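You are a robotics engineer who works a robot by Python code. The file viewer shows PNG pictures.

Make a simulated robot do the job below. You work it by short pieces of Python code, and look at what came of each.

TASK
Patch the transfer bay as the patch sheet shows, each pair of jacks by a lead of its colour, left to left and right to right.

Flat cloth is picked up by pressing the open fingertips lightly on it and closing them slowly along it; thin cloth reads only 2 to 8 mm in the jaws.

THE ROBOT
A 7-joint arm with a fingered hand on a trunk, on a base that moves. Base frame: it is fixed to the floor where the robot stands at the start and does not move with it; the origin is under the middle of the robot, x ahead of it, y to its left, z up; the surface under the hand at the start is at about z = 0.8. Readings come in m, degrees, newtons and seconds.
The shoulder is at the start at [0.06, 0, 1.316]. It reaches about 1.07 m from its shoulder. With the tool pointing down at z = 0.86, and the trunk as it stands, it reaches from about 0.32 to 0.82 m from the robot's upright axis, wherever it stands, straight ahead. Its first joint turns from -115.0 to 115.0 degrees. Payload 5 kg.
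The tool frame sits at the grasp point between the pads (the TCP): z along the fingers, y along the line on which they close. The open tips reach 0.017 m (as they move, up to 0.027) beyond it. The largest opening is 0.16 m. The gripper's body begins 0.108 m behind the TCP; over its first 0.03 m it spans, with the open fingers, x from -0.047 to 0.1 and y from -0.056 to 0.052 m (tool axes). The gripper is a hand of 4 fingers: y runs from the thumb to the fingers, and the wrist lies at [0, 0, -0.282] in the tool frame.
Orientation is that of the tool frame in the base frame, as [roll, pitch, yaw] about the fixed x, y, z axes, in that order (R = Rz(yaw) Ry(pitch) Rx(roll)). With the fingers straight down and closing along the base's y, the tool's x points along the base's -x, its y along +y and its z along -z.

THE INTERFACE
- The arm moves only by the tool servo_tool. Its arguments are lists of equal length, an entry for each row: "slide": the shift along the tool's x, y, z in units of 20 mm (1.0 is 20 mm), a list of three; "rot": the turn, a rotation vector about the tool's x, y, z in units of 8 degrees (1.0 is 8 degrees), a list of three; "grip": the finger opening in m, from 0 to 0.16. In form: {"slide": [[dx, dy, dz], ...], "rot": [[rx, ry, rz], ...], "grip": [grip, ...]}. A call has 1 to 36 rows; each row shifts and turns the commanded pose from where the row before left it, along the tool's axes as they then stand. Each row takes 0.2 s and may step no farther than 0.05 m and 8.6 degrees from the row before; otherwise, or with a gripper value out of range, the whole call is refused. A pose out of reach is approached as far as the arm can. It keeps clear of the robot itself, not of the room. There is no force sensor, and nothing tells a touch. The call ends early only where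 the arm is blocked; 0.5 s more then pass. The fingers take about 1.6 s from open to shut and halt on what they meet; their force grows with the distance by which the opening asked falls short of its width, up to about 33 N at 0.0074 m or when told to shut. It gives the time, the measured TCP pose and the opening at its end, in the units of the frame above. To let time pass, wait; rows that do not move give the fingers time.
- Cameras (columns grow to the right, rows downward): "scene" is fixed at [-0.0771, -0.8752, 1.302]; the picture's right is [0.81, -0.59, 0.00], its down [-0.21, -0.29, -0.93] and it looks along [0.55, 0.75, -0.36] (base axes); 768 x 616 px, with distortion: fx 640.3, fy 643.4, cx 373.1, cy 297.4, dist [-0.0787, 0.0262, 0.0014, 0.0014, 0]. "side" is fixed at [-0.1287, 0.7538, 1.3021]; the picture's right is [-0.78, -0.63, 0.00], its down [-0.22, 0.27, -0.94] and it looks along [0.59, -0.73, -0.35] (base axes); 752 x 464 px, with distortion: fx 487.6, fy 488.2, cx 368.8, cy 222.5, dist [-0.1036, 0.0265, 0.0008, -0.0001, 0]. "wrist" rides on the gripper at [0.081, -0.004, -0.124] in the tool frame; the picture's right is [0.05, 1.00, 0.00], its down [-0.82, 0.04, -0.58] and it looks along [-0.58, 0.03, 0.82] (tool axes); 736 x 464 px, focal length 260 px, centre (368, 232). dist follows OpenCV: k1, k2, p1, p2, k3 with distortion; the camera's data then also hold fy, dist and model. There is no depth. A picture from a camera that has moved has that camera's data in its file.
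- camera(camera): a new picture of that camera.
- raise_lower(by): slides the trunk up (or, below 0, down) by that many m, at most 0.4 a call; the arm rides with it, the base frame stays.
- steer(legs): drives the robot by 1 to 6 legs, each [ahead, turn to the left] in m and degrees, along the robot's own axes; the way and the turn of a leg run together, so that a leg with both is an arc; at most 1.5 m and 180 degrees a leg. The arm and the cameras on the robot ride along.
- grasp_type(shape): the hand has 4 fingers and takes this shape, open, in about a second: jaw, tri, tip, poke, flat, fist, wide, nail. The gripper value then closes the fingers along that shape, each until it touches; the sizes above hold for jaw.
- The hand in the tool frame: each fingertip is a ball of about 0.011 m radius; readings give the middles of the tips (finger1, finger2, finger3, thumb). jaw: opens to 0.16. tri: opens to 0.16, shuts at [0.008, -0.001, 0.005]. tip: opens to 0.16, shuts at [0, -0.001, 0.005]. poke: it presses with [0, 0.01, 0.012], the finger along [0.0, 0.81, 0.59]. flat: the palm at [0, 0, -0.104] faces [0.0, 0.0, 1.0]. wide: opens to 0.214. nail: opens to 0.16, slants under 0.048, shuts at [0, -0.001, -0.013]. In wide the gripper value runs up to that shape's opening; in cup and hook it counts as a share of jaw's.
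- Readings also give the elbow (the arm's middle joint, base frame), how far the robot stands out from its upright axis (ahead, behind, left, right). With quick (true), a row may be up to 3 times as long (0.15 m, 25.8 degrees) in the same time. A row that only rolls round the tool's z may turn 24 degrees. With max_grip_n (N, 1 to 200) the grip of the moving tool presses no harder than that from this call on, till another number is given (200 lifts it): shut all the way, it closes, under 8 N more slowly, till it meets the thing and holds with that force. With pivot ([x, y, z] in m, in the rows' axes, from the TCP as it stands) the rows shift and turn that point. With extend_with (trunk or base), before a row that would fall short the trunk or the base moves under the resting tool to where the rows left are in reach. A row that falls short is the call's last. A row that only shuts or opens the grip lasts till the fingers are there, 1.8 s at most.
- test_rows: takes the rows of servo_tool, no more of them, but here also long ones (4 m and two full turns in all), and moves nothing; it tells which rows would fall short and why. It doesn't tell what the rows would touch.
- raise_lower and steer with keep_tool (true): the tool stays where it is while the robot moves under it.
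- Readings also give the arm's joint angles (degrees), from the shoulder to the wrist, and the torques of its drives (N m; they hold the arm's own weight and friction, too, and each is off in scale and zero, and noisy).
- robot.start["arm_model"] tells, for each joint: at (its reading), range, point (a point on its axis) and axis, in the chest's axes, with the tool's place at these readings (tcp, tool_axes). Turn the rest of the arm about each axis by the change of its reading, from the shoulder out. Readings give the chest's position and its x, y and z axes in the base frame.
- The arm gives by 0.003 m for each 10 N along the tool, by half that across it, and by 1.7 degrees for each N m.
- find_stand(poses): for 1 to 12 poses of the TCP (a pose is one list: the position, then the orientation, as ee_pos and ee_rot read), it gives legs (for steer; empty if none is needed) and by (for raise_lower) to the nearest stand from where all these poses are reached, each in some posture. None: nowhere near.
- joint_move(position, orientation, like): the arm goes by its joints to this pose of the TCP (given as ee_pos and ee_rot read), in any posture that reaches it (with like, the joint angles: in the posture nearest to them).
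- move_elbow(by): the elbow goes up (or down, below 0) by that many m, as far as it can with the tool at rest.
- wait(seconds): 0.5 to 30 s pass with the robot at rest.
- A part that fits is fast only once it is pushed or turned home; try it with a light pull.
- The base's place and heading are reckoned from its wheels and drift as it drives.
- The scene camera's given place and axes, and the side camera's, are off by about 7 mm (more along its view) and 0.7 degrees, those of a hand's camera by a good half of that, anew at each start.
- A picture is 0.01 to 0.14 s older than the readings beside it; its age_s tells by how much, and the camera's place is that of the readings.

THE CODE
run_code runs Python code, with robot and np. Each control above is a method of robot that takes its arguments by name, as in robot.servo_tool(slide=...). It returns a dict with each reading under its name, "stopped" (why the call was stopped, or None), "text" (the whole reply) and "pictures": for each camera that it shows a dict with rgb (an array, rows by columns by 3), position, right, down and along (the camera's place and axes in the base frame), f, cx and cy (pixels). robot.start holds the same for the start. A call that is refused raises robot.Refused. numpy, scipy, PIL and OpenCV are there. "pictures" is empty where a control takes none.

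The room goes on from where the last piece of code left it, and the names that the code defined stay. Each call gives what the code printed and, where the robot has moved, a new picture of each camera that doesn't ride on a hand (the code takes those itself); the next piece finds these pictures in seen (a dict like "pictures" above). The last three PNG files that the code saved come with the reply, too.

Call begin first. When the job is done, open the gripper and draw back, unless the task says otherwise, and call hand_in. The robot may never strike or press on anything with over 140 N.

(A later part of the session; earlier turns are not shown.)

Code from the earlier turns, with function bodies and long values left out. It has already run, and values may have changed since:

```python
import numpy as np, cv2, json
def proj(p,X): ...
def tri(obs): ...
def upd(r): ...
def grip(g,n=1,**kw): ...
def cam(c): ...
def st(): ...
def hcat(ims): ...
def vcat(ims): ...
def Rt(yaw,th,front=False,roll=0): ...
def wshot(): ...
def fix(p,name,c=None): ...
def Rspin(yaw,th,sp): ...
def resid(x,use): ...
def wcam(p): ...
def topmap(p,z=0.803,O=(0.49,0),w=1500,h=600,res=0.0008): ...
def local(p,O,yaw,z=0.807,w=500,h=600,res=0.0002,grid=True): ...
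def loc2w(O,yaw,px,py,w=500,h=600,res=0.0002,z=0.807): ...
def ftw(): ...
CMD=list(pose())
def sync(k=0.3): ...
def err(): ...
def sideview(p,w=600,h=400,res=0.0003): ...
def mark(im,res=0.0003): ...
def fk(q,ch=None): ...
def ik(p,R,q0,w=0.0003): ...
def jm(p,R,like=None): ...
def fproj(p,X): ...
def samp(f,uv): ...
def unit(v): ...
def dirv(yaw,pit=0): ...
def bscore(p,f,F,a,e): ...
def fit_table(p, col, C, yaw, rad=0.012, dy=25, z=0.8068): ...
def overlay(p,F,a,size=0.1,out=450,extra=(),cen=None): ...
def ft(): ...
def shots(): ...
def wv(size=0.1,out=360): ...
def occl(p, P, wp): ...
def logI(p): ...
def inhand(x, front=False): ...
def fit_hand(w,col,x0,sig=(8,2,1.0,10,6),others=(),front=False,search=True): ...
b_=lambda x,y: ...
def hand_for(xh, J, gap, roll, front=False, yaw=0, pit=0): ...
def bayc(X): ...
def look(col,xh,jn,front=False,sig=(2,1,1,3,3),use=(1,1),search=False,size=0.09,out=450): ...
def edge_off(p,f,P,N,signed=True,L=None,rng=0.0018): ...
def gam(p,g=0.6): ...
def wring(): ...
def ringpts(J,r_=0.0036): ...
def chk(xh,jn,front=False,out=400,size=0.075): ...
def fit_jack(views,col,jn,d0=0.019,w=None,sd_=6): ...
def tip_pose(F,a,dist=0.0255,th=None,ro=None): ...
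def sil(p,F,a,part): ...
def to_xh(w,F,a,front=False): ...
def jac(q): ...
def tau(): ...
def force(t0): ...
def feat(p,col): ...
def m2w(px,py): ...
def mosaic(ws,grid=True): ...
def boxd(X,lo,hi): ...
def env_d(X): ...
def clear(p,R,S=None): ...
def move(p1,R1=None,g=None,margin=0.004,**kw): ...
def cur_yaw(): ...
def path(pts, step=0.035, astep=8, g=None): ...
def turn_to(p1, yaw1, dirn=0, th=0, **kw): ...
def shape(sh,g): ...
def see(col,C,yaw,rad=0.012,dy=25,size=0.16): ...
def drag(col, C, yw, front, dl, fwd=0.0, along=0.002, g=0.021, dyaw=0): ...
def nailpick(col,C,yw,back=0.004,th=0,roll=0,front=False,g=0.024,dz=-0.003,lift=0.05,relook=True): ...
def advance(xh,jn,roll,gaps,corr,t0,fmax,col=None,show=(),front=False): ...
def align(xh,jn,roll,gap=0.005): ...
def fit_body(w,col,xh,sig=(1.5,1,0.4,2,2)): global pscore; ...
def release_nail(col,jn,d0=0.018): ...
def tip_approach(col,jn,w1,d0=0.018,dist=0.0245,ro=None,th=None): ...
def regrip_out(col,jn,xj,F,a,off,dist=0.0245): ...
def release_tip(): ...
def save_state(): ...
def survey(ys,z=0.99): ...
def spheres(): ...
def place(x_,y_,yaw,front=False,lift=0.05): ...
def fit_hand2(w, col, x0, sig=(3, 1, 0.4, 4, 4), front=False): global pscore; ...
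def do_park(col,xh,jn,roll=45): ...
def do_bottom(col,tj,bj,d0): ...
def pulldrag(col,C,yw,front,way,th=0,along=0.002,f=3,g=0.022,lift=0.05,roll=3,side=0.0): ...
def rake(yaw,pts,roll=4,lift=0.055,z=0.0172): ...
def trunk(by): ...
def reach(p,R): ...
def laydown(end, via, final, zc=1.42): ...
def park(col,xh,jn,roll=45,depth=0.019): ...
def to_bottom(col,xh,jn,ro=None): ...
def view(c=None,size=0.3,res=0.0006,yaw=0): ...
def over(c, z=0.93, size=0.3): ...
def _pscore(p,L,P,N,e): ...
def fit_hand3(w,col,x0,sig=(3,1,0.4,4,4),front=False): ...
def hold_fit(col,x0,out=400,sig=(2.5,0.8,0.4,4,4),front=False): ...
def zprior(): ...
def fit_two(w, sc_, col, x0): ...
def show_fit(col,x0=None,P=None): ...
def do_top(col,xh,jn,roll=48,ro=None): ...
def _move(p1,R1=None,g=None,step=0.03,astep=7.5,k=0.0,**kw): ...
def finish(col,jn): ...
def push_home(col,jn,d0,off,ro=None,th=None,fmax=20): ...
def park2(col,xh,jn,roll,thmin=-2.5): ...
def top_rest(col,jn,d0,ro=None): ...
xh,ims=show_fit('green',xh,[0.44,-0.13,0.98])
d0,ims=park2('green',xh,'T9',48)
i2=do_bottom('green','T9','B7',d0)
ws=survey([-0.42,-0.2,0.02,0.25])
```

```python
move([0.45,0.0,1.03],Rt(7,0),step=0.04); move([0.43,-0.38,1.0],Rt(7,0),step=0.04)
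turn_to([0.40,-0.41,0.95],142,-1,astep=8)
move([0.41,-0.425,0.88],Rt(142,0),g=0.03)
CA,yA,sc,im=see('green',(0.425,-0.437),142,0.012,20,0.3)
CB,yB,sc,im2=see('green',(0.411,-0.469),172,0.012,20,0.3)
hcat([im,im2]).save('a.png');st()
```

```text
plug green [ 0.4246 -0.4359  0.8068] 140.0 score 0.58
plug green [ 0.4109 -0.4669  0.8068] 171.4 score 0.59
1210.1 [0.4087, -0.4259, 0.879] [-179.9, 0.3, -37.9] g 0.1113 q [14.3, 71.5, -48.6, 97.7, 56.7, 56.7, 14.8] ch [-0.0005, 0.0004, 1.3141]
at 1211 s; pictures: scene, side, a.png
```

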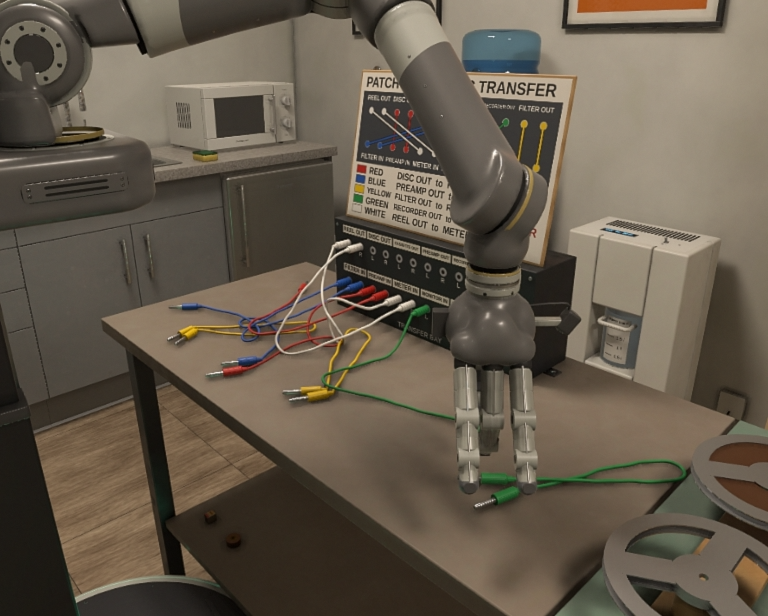

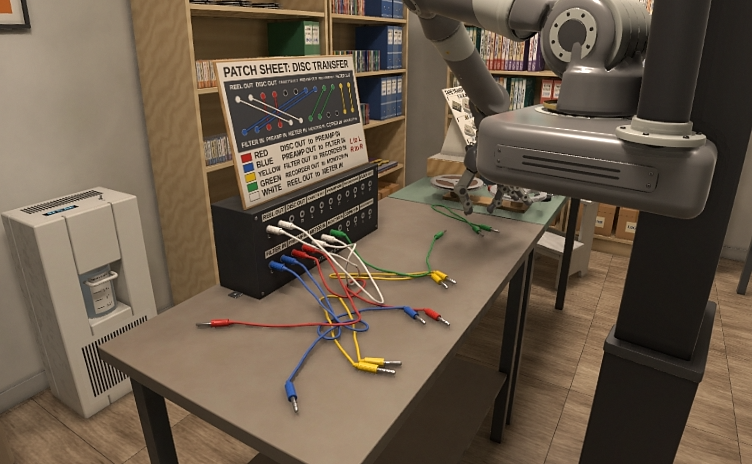

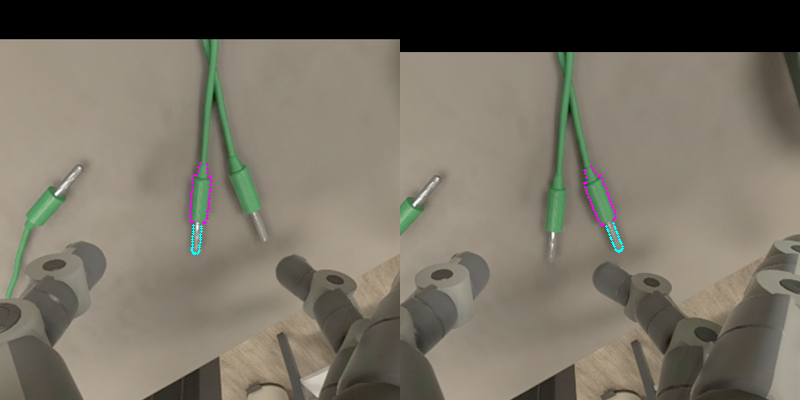

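```python
grip(0.022)
CA,yA,sc,im=pulldrag('green',CA,yA,False,[(0.415,-0.405,135),(0.40,-0.365,130)],along=0.007)
im.save('a.png');st()
```

```text
down [ 0.8 -0.1 -0.9] [0.4 0.  1. ]
w 0.0031 [ 0.6 -0.1 -0.5]
w 0.0033 [ 0.2  1.7 -0.8] [ 1.2 -1.1  3.1]
w 0.0033 [1.1 0.8 0.3] [ 1.2 -0.9  4.9]
plug green [ 0.405  -0.3694  0.8068] 131.7 score 0.56
1221.6 [0.3992, -0.3659, 0.8705] [177.0, -0.2, -49.8] g 0.0225 q [4.6, 71.4, -49.8, 107.6, 64.5, 52.2, 26.0] ch [-0.0008, -0.0006, 1.3153]
at 1222 s; pictures: scene, side, a.png
```

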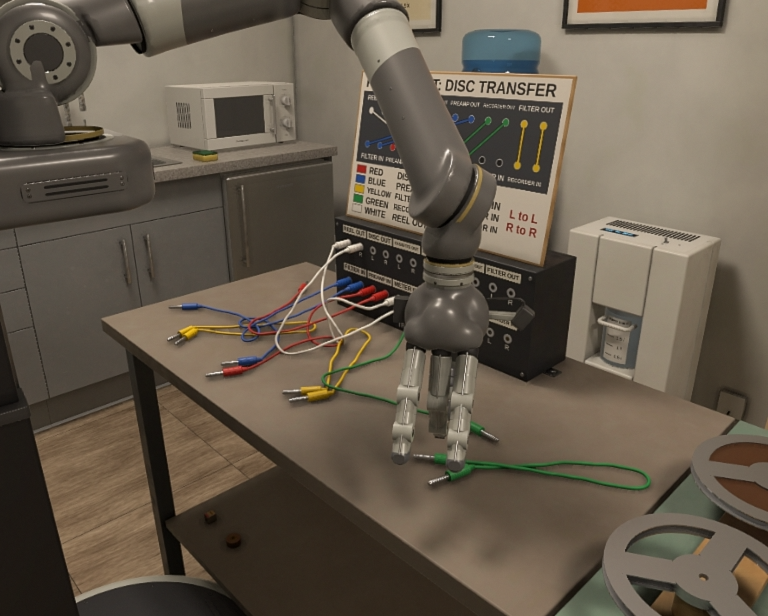

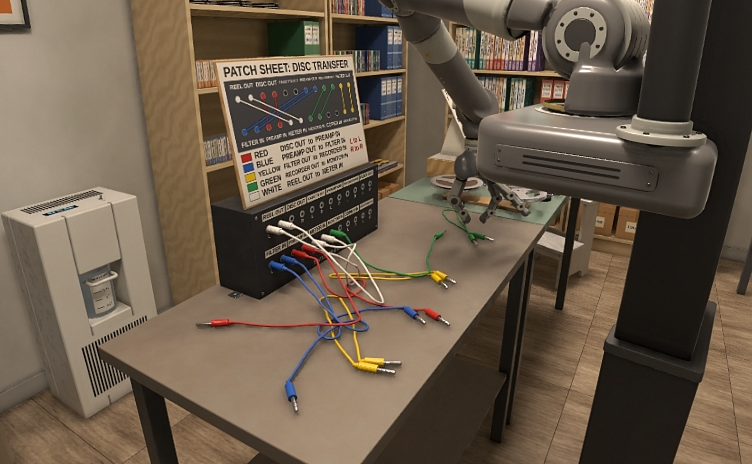

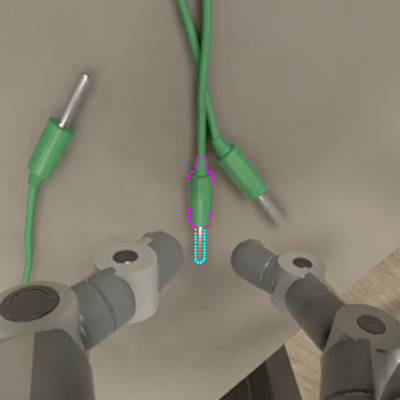

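```python
move([0.395,-0.395,0.872],Rt(170,0))
CB,yB,sc,im=see('green',(0.392,-0.40),175,0.015,25,0.25)
im.save('a.png')
```

```text
plug green [ 0.3976 -0.3981  0.8068] 173.6 score 0.54
at 1223 s; pictures: scene, side, a.png
```

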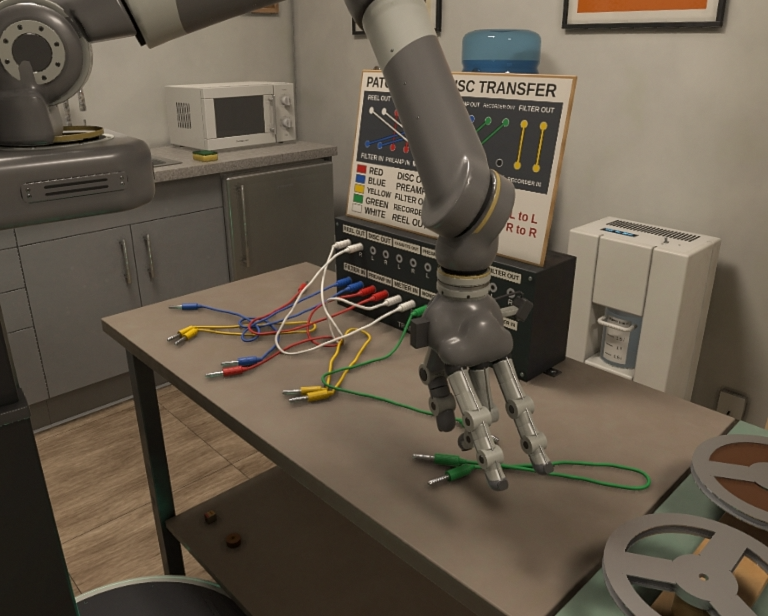

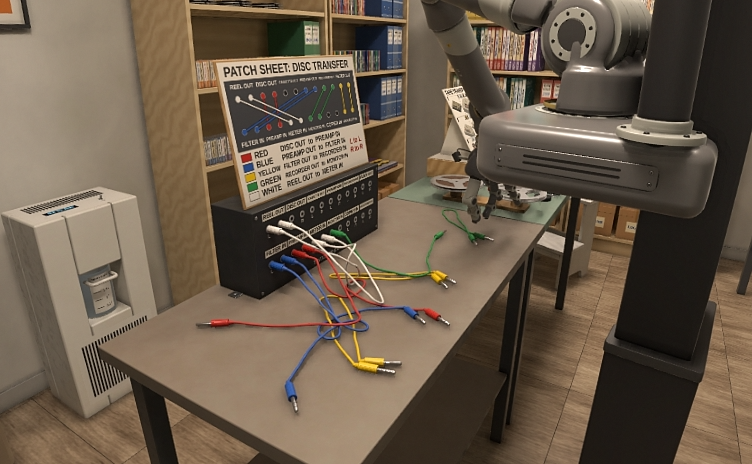

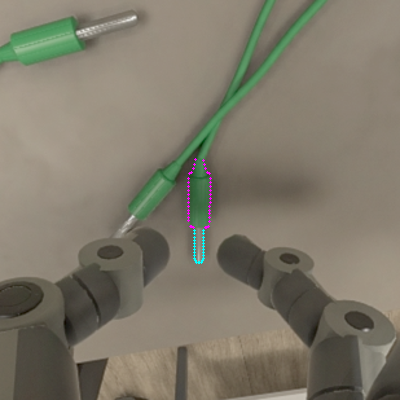

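```python
CB,yB,sc,im=drag('green',CB,yB,False,0.048,fwd=-0.005,along=0.005)
w=wcam(wshot())
CA,yA,sc,im2=see('green',CA,yA,0.02,25,0.3)
hcat([im,im2]).save('a.png')
```

```text
down [ 0.8 -0.   0.4] [0.  0.2 0.6]
slid [-1.1  0.8 -0.5]
plug green [ 0.3923 -0.4299  0.8068] 226.6 score 0.53
plug green [ 0.4091 -0.3669  0.8068] 129.3 score 0.61
at 1229 s; pictures: scene, side, a.png
```

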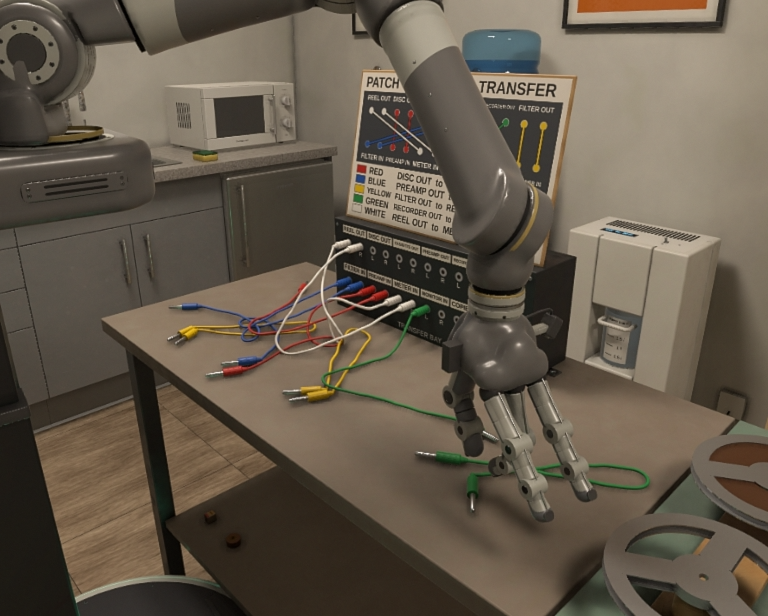

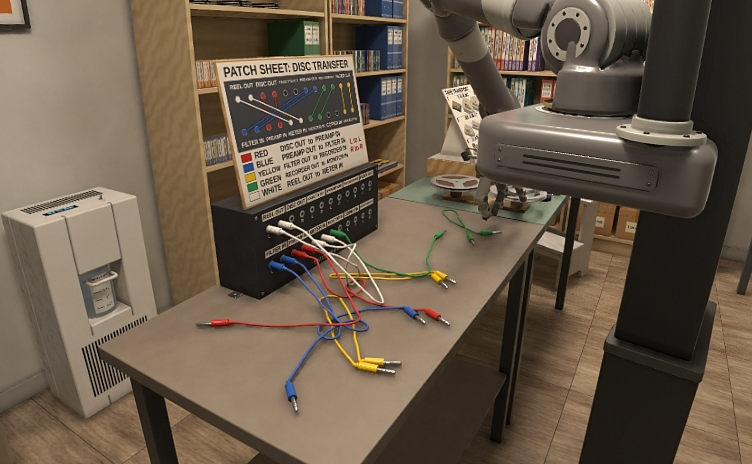

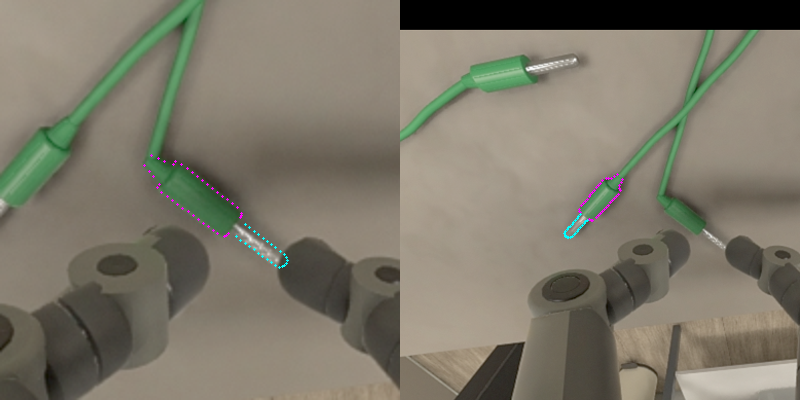

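```python
move(CMD[0]+[0,0.04,0.04],Rt(135,0)); shape('nail',0.024)
xh,ims=nailpick('green',CA,yA,th=5,roll=0.5)
hcat(ims).save('a.png');st()
```

```text
plug green [ 0.4085 -0.3675  0.8068] 129.8 score 0.6
down z 0.7988 [ 1.6 -1.   1.8] [1.3 0.4 3.9] [0.8116 0.8106 0.8154 0.8123]
shut 0.0134
lift 0.009
t 1241.7 w 0.0057 [  0.2  11.7 -12.3] [ -0.4 -16.7 -13.4] idle [29.8 95.8  3.2] [-29.5  95.7   3.7]
in hand [21.  -1.6 -7.3  3.8 -0.5] 31.7 w 0.0057
1241.7 [0.4105, -0.373, 0.85] [179.8, 4.9, -50.5] g 0.0057 q [8.6, 76.3, -49.5, 98.9, 58.5, 60.6, 28.7] ch [-0.0014, -0.0, 1.3195]
at 1242 s; pictures: scene, side, a.png
```

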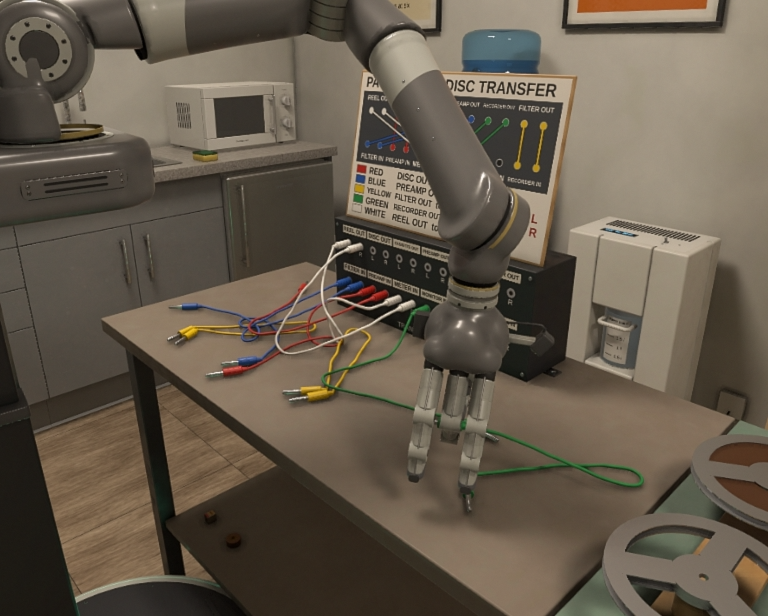

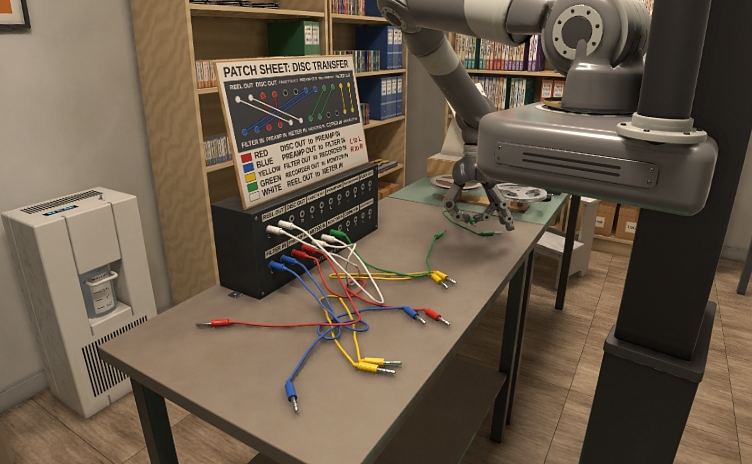

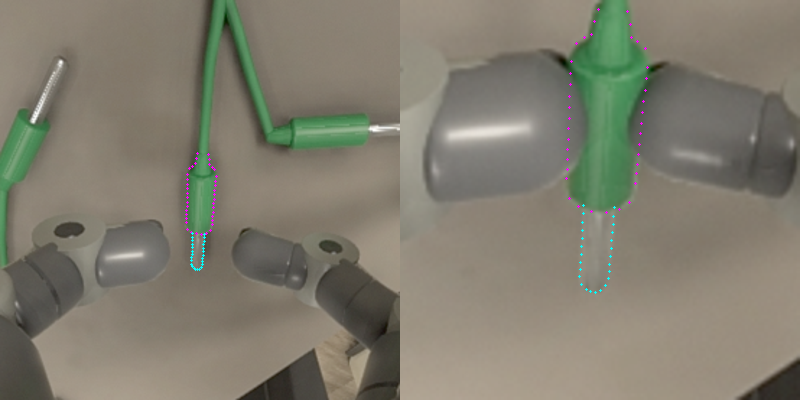

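```python
move([0.42,-0.38,0.95],step=0.012)
turn_to([0.44,-0.40,1.05],7,1,astep=7)
move([0.50,-0.46,1.25],Rt(7,0),step=0.015)
move([0.55,-0.50,1.41],Rt(7,0),step=0.012);upd(robot.wait(seconds=2));st();ft()
```

```text
!! off [-14.4  10.9 -46.4] [-0.0752 -0.2106 -0.2002] time: 1257.9
ee_pos: [0.5356, -0.4891, 1.3636]
ee_rot: [-179.9, 0.2, -173.2]
grip_width: 0.0062
shape: nail
fingertips: [[0.0298, 0.0951, 0.0034], [0.0002, 0.0117, -0.0123], [-0.0295, 0.0957, 0.0037], [-0.0004, -0.0167, -0.0134]]
joint angles: [62.9, 48.6, 47.5, 41.7, -76.5, 122.7, -172.4]
joint torques: [0.34, -29.66, 5.13, -8.
Traceback (most recent call last):
  File "code86", line 4, in <module>
    move([0.55,-0.50,1.41],Rt(7,0),step=0.012);upd(robot.wait(seconds=2));st();ft()
    ~~~~^^^^^^^^^^^^^^^^^^^^^^^^^^^^^^^^^^^^^^
  File "code33", line 23, in move
    if not _move(p1,R1,g,**kw): raise RuntimeError('fell short')
                                ^^^^^^^^^^^^^^^^^^^^^^^^^^^^^^^^
RuntimeError: fell short
at 1258 s; pictures: scene, side
```

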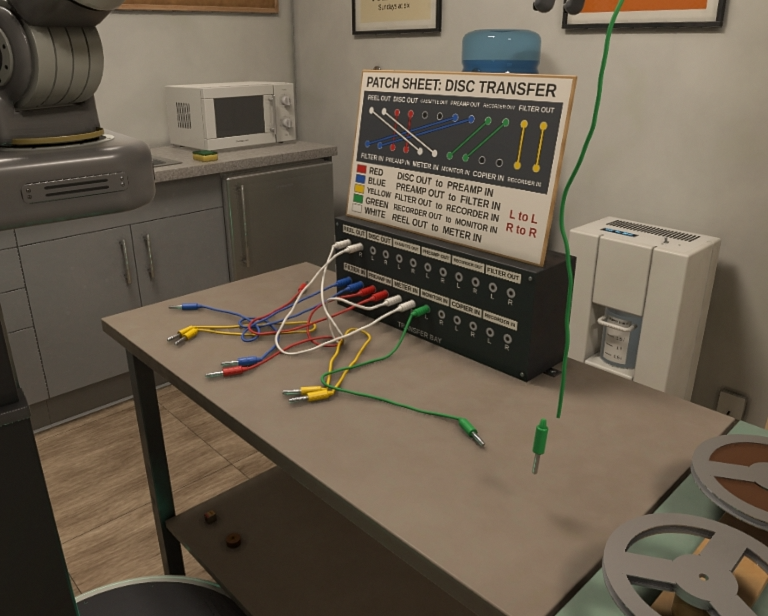

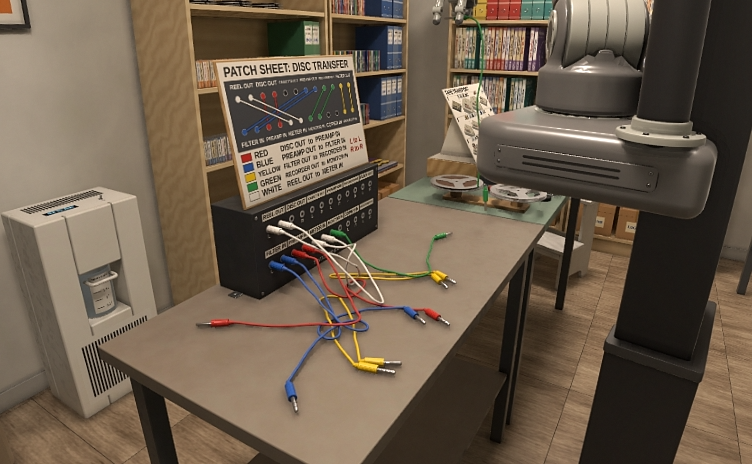

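```python
upd(robot.wait(seconds=3));st();print(CMD[0],err());ft()
print([ (j['range']) for j in robot.start['arm_model']['joints']] if 'joints' in robot.start['arm_model'] else robot.start['arm_model'])
```

```text
1265.6 [0.5358, -0.489, 1.3634] [-179.9, 0.0, -173.0] g 0.0061 q [62.8, 48.5, 47.3, 41.7, -76.4, 122.7, -172.4] ch [0.0007, 0.0001, 1.3147]
[ 0.5356 -0.4891  1.3636] (array([ 0.2,  0.1, -0.2]), array([-0.024 ,  0.1986,  0.2   ]))
t 1265.6 w 0.0061 [  0.2  11.7 -12.3] [ -0.4 -16.7 -13.4] idle [29.8 95.1  3.4] [-29.5  95.7   3.7]
{'at': [88.36, 17.17, 41.66, 112.04, -31.57, 65.35, -147.87], 'range': [[-112.0, 112.0], [-18.0, 155.0], [-147.0, 147.0], [2.0, 147.0], [-164.0, 164.0], [-164.0, 164.0], [-172.0, 172.0]], 'point': [[0.06, 0.0001, -0.0999], [0.06, 0.0001, 0.0001], [0.061, -0.0342, 0.111], [0.0903, -0.1415, 0.361], [0.1803, -0.2297, 0.3219], [0.3491, -0.3722, 0.1715], [0.3491, -0.3723, 0.1015]], 'axis': [[0.0, -0.0001, -1.0], [0.9996, 0.0286, 0.0], [0.0084, -0.295, 0.9555], [0.7286, 0.6562, 0.1962], [0.6317, -0.5331, -0.5629], [0.7334, 0.4596, -0.5009], [-0.0005, -0.0007, -1.0]], 'slides': [False, False, False, False, False, False, False], 'tcp': [0.349, -0.3724, -0.1103], 'tool_axes': [[-1.0, 0.0007, 0.0005], [0.0007, 1.0, -0.0007], [-0.0005, -0.0007, -1.0]]}
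at 1266 s; pictures: scene, side
```

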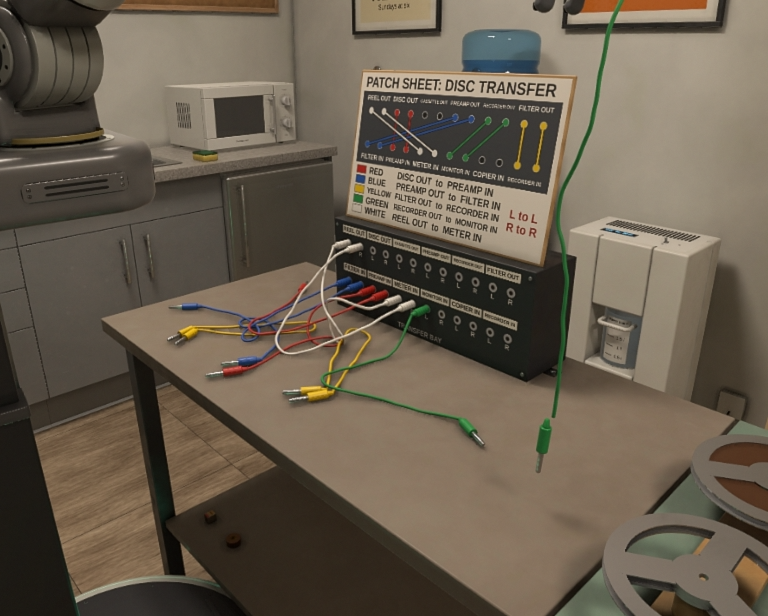

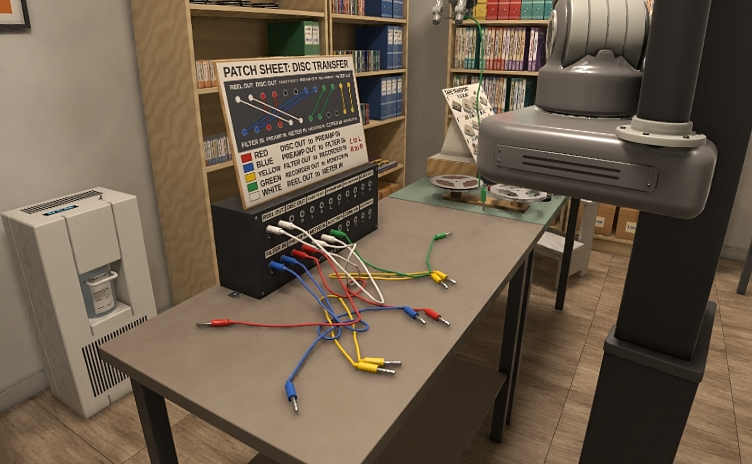

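```python
from PIL import Image
s=cam('scene');d=cam('side')
a=Image.fromarray(s['rgb']).crop((490,370,610,490)).resize((480,480),Image.LANCZOS)
b=Image.fromarray(d['rgb']).crop((450,150,520,220)).resize((480,480),Image.LANCZOS)
hcat([a,b]).save('a.png')
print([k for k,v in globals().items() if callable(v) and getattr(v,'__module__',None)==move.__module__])
```

```text
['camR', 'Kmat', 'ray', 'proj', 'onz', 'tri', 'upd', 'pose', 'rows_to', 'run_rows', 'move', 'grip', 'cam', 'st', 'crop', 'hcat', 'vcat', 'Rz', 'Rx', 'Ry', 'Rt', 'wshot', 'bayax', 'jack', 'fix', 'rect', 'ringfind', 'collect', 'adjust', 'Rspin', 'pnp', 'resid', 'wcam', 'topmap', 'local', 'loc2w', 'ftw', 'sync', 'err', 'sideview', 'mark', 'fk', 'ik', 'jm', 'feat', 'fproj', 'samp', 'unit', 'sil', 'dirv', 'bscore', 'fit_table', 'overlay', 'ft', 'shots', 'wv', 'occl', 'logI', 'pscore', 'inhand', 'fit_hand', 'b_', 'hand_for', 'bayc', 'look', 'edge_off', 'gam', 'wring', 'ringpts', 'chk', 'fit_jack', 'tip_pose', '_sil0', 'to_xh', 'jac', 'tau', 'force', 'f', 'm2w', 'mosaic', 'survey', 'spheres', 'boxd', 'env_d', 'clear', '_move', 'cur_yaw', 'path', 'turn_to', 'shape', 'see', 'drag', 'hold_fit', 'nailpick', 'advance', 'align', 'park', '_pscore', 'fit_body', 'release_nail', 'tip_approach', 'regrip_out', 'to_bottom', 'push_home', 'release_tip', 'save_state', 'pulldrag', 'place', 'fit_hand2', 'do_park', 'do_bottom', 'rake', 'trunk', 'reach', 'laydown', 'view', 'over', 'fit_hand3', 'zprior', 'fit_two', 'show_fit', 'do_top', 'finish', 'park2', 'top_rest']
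at 1271 s; pictures: a.png
```

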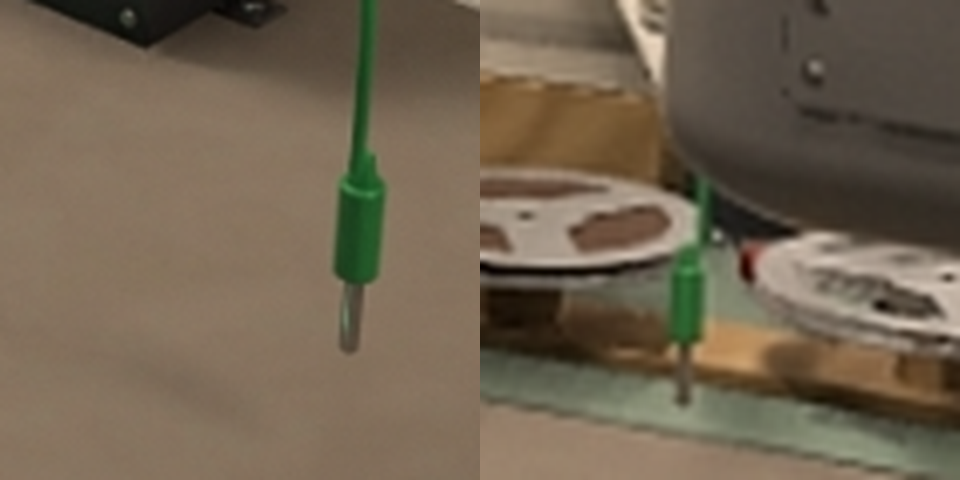

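```python
def lowest(col='green',n_=6):
    out=[]
    for i in range(n_):
        s=cam('scene');im=s['rgb'].astype(float)
        m=(im[...,1]>im[...,0]*1.5)&(im[...,1]>im[...,2]*1.3)&(im[...,1]>50);m[:,:500]=0;m[:,640:]=0;m[:380]=0;m[500:]=0
        yy,xx=np.nonzero(m);k=yy>yy.max()-5;out.append((xx[k].mean().round(),yy.max()))
    return out
print(lowest())
```

```text
[(np.float64(559.0), np.int64(445)), (np.float64(573.0), np.int64(443)), (np.float64(556.0), np.int64(453)), (np.float64(559.0), np.int64(445)), (np.float64(570.0), np.int64(444)), (np.float64(562.0), np.int64(450))]
at 1277 s; pictures: none, as the robot has not moved
```

```python
X,_=tri([(fix(s,'scene'),(560,474)),(fix(d,'side'),(482,208))]);print(X,_)
move([0.55,-0.49,1.30],Rt(7,0),step=0.012);st()
s=cam('scene');Image.fromarray(s['rgb']).save('a.png')
```

```text
[ 0.4497 -0.5142  0.8464] [np.float64(0.002122391273613549), np.float64(0.0021223912736134313)]
1280.1 [0.5498, -0.4878, 1.2986] [-179.9, 0.0, -173.0] g 0.0052 q [65.6, 51.5, 51.7, 49.4, -74.8, 112.4, -162.7] ch [0.0003, 0.0005, 1.3128]
at 1281 s; pictures: scene, side, a.png
```

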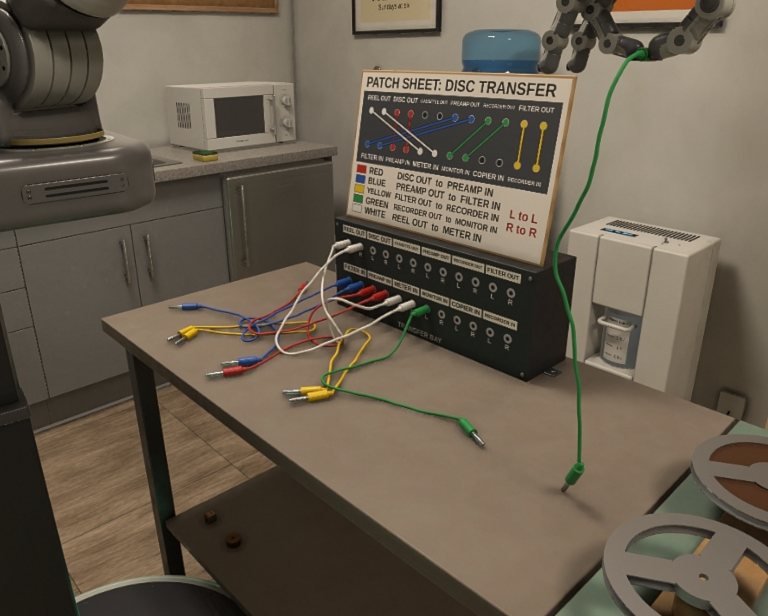

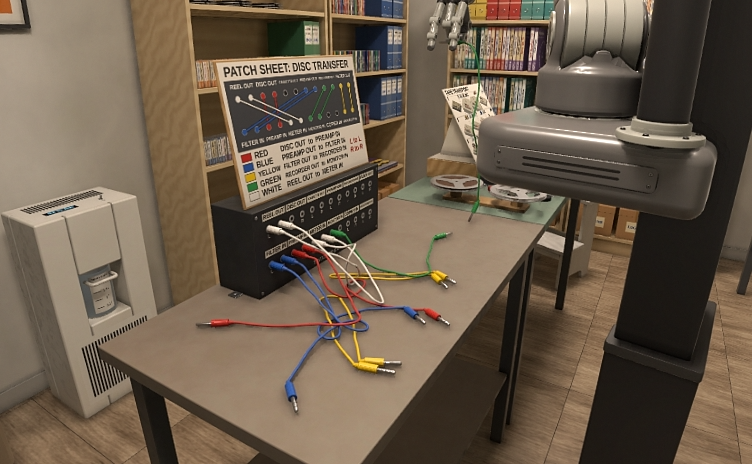

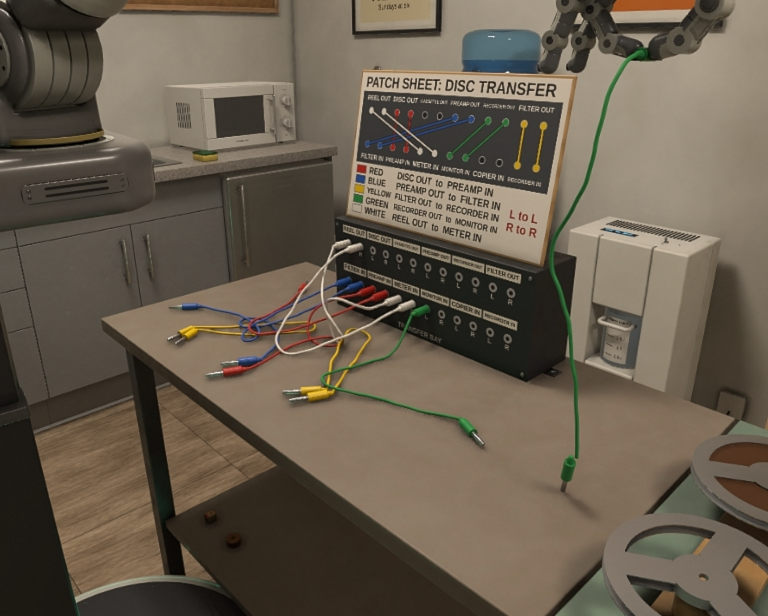

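```python
path([(p,Rt(7,0)) for p in [(0.57,-0.44,1.24),(0.57,-0.35,1.13),(0.53,-0.28,1.03),(0.48,-0.24,0.98)]],step=0.015)
xh,ims=show_fit('green',xh,[0.47,-0.24,0.98]);move([0.49,-0.2,0.98],Rt(7,0),step=0.02)
hcat(ims).save('a.png');st()
```

```text
wrist [21.6 -2.  -6.1  0.8 -0.2] 43 both [20.9 -2.  -6.9  1.  -0.2] 64 w 0.0056
1292.2 [0.4884, -0.1986, 0.9809] [180.0, -0.3, -173.0] g 0.0056 q [70.1, 55.5, 55.5, 116.6, -81.1, 56.1, -85.8] ch [0.0009, 0.0003, 1.3147]
at 1292 s; pictures: scene, side, a.png
```

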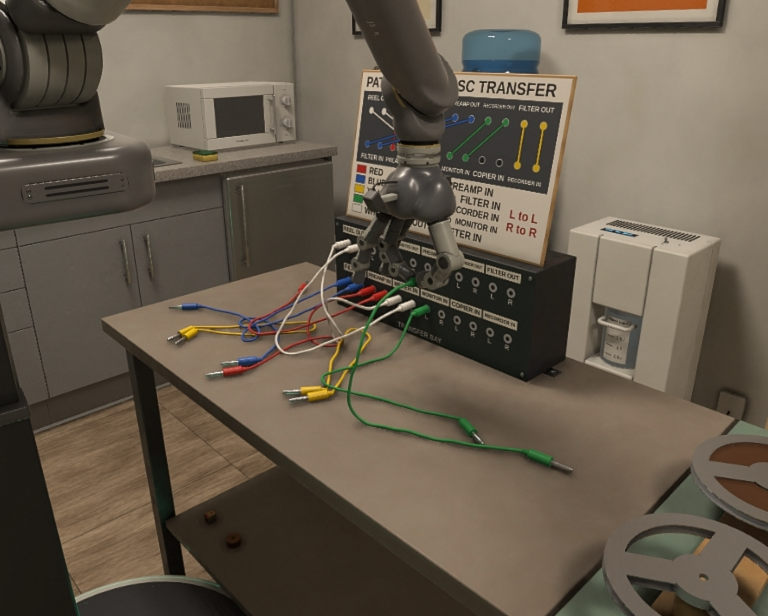

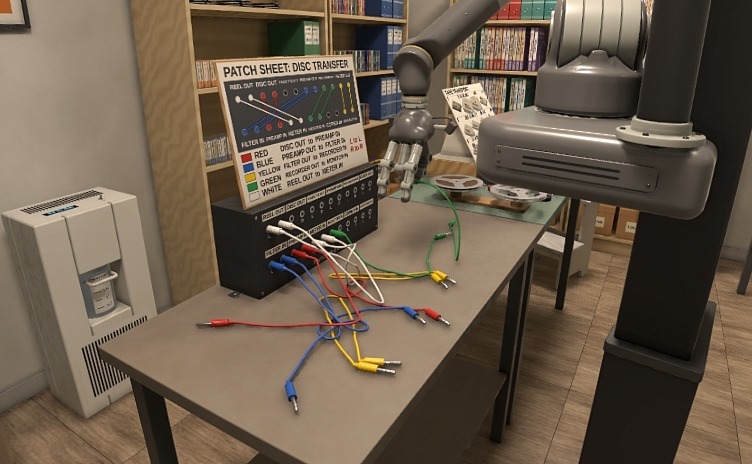

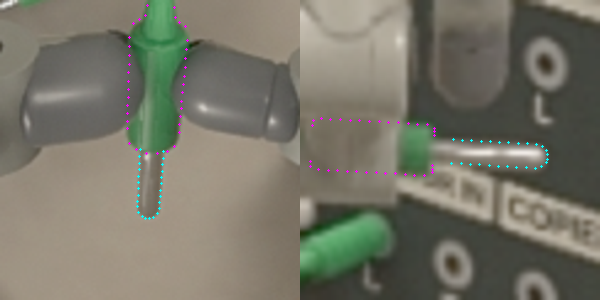

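```python
d0,ims=park2('green',xh,'T10',48);print(d0)
hcat(ims).save('a.png');st()
```

```text
nr 7 tip [-4.9  1.  -1.2] dir [-0.1  0. ] err [ 0.3  1.4 -0.5] w 0.0056 [1.4, -28.54, 12.75, -0.4, 1.57, 1.25, 0.1]
1: tip [1.  0.7 0.8] F [-0. -0.  1.] | 4: tip [ 3.7 -0.   0.8] F [-0. -0.  0.] | 7: tip [ 7.1 -0.3  1.1] F [ 0. -0.  0.] | 10: tip [ 9.5 -0.3  0.6] F [ 0.  0. -0.] | 15: tip [14.1  0.   0.9] F [-3. -0.  0.] | 20: tip [18.2 -0.2  0.7] F [-5. -0. -0.]
0.018188167725636306
1301.3 [0.612, -0.1669, 0.943] [131.9, 0.7, -173.7] g 0.0056 q [61.4, 92.1, 62.0, 61.2, -57.3, 94.3, -143.5] ch [-0.0007, -0.0007, 1.3249]
at 1301 s; pictures: scene, side, a.png
```

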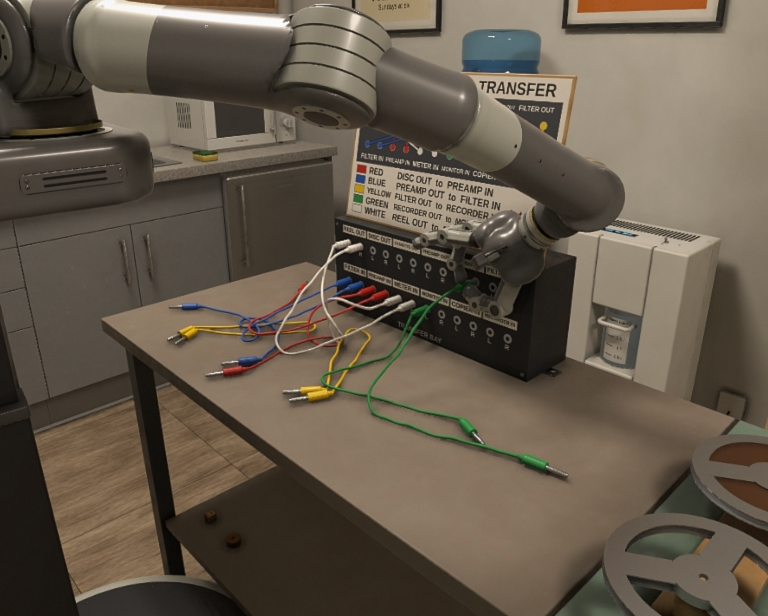

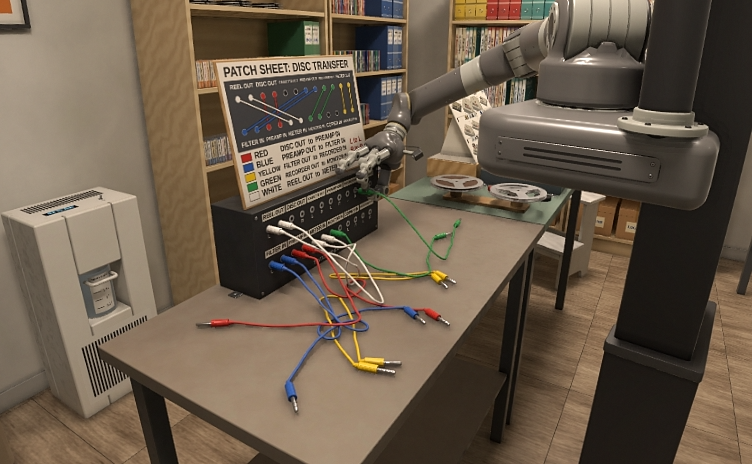

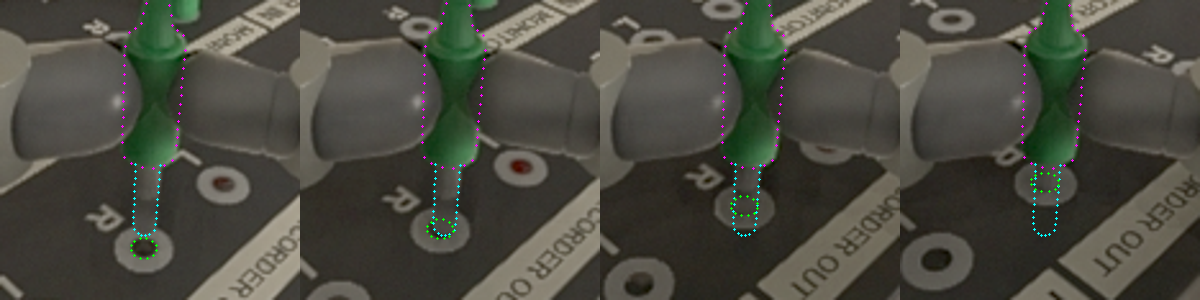

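```python
i2=do_bottom('green','T10','B8',d0)
hcat(i2).save('a.png')
```

```text
parked [18.3 -0.5  0. ] 45 off [ 0.7  1.1 -0.4] 11
regrip [23.5 -0.3  5.8 49.6 -0.7] w 0.0089
pull [ 1. -0.  1.] after [-0.   0.1 -0.3 -0.4 -0.1] 11
nr 5 tip [-4.9  0.9 -0.8] dir [ 0.2 -0.2] err [ 0.5 -0.5 -1.5] w 0.0093 [0.85, -19.05, 12.72, 5.83, 0.28, -0.62, 0.22]
body check [-0.   0.1 -0.2 -0.3 -0.1] 10
1: tip [ 1.9 -0.2  0.9] F [-1. -0.  0.] | 5: tip [5.6 0.3 0.3] F [-1.  0.  1.] | 9: tip [10.7  0.3  0.5] F [-1.  0.  1.] | 15: tip [13.3 -0.1  0.7] F [-6. -0.  1.] | 19: tip [18.1  0.5  0.6] F [-5. -0. -1.]
26: [-52.1  -0.7   0. ] F [-12.   0.   0.] w 5.4 | 32: [-44.3  -1.3   0.1] F [-10.   0.   2.] w 5.6 | 37: [-40.9  -1.    0.3] F [-14.  -0.   1.] w 6.4 | 40: [-40.6  -1.    0.4] F [-17.   1.  -2.] w 6.3 | 42: [-40.3  -1.    0.7] F [-22.  -1.   0.] w 6.5
HOME? B8 [29.8 -0.4 -0.4] 18
1338.0 [0.5557, -0.1292, 0.9352] [168.9, 24.5, -177.9] g 0.0223 q [54.0, 49.7, 30.6, 122.9, -34.6, -1.7, -94.7] ch [0.0001, -0.0012, 1.3108]
at 1338 s; pictures: scene, side, a.png
```

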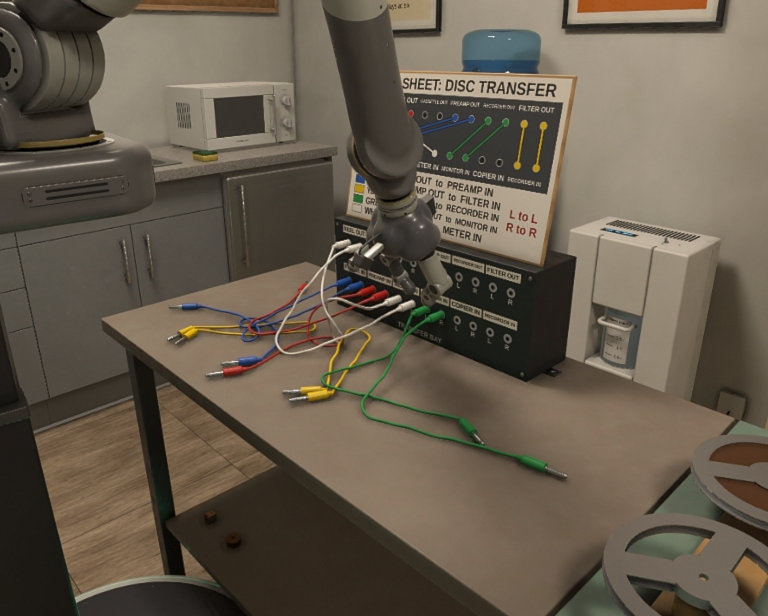

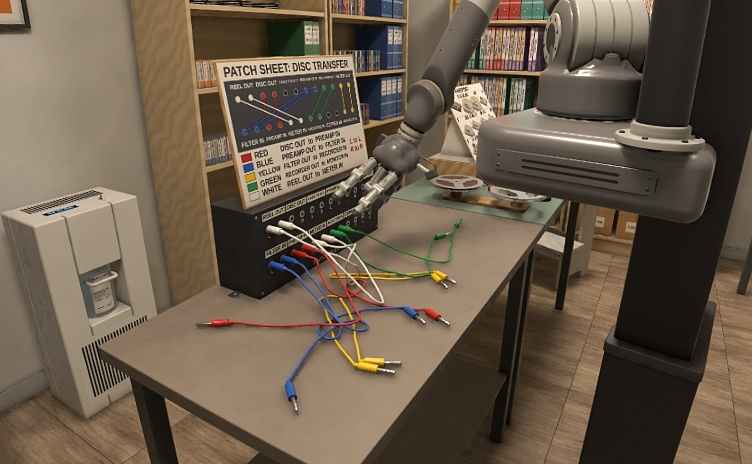

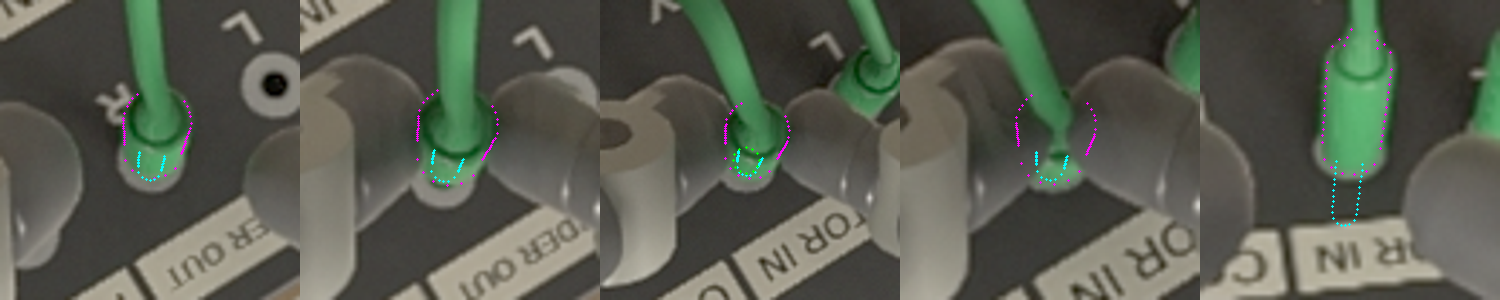

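```python
move([0.47,-0.15,1.0],Rt(7,0))
ws=survey([-0.36,-0.12,0.12]); mosaic(ws).save('m.png'); st()
```

```text
1347.0 [0.4982, 0.1209, 0.9911] [-180.0, 8.9, -173.0] g 0.1593 q [-3.2, 31.8, 14.5, 128.0, -41.3, 17.4, -51.1] ch [0.0012, -0.0004, 1.3103]
at 1347 s; pictures: scene, side, m.png
```

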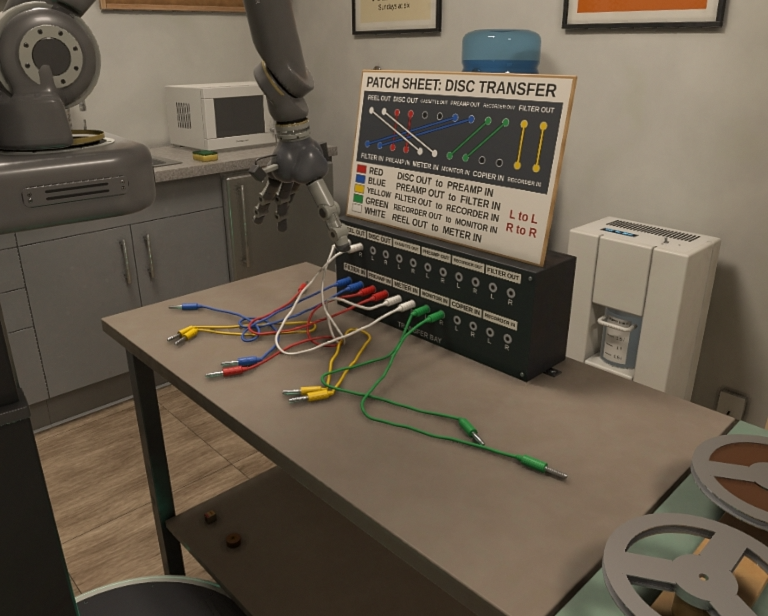

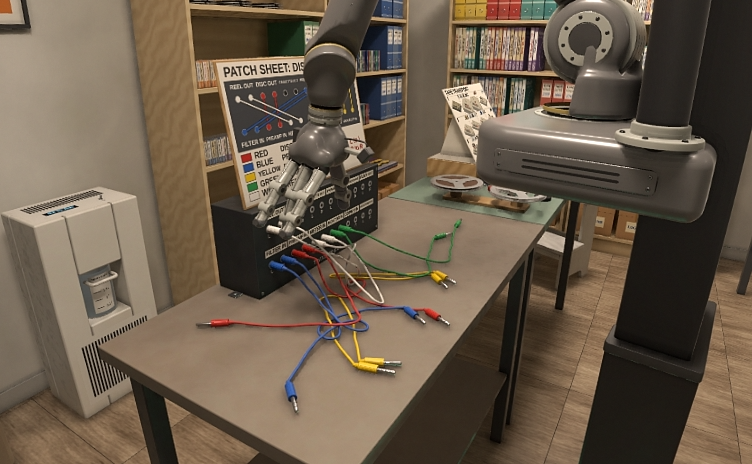

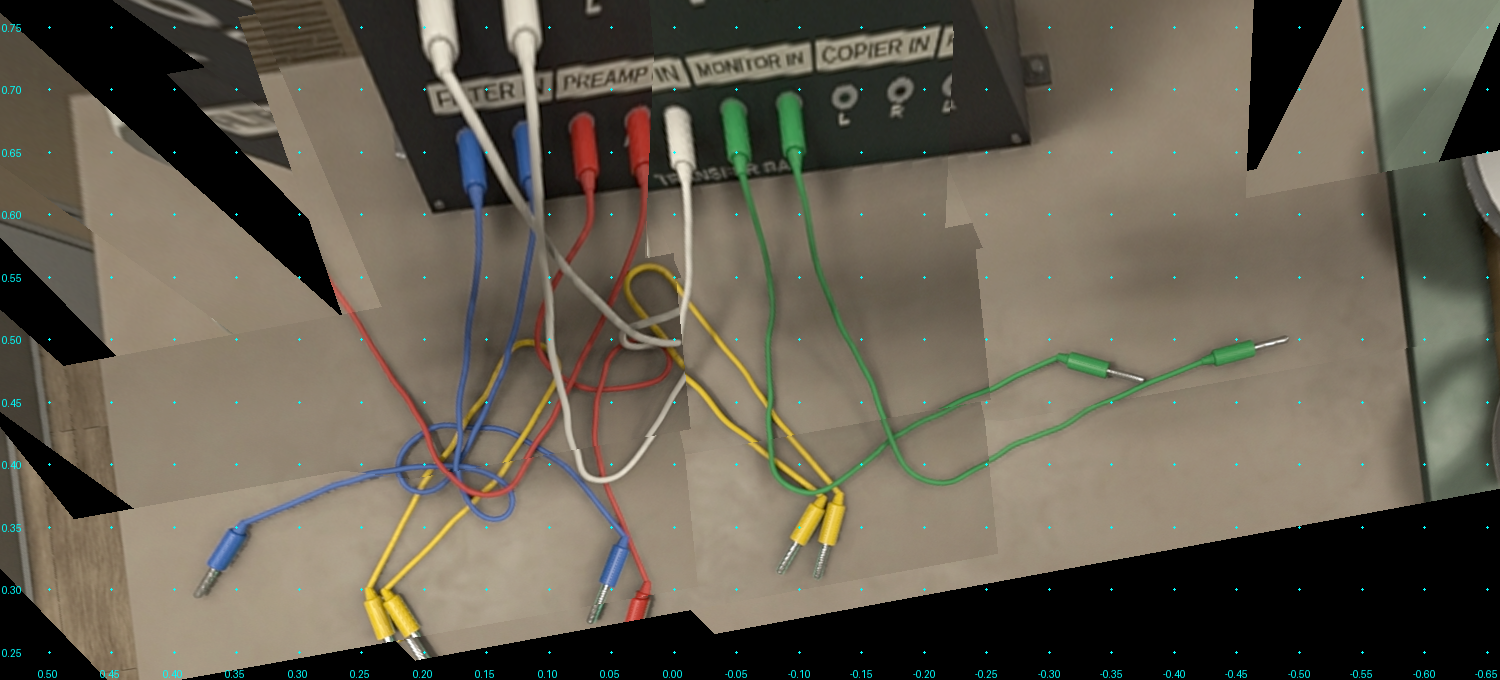

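```python
def zoom(w,P,half=70,out=500):
    u_,v_=proj(w,np.array(P,float)).ravel()[:2]
    im=Image.fromarray(gam(w)['rgb'] if isinstance(gam(w),dict) else gam(w))
    return im.crop((int(u_-half),int(v_-half),int(u_+half),int(v_+half))).resize((out,out),Image.LANCZOS)
s=fix(cam('scene'),'scene');d=fix(cam('side'),'side')
P=(0.51,0.02,0.81)
vcat([hcat([zoom(ws[i],P,70) for i in (2,4,5)]),hcat([zoom(ws[3],P,70),zoom(s,P,55),zoom(d,P,40)])]).save('a.png')
```

```text
at 1347 s; pictures: a.png
```

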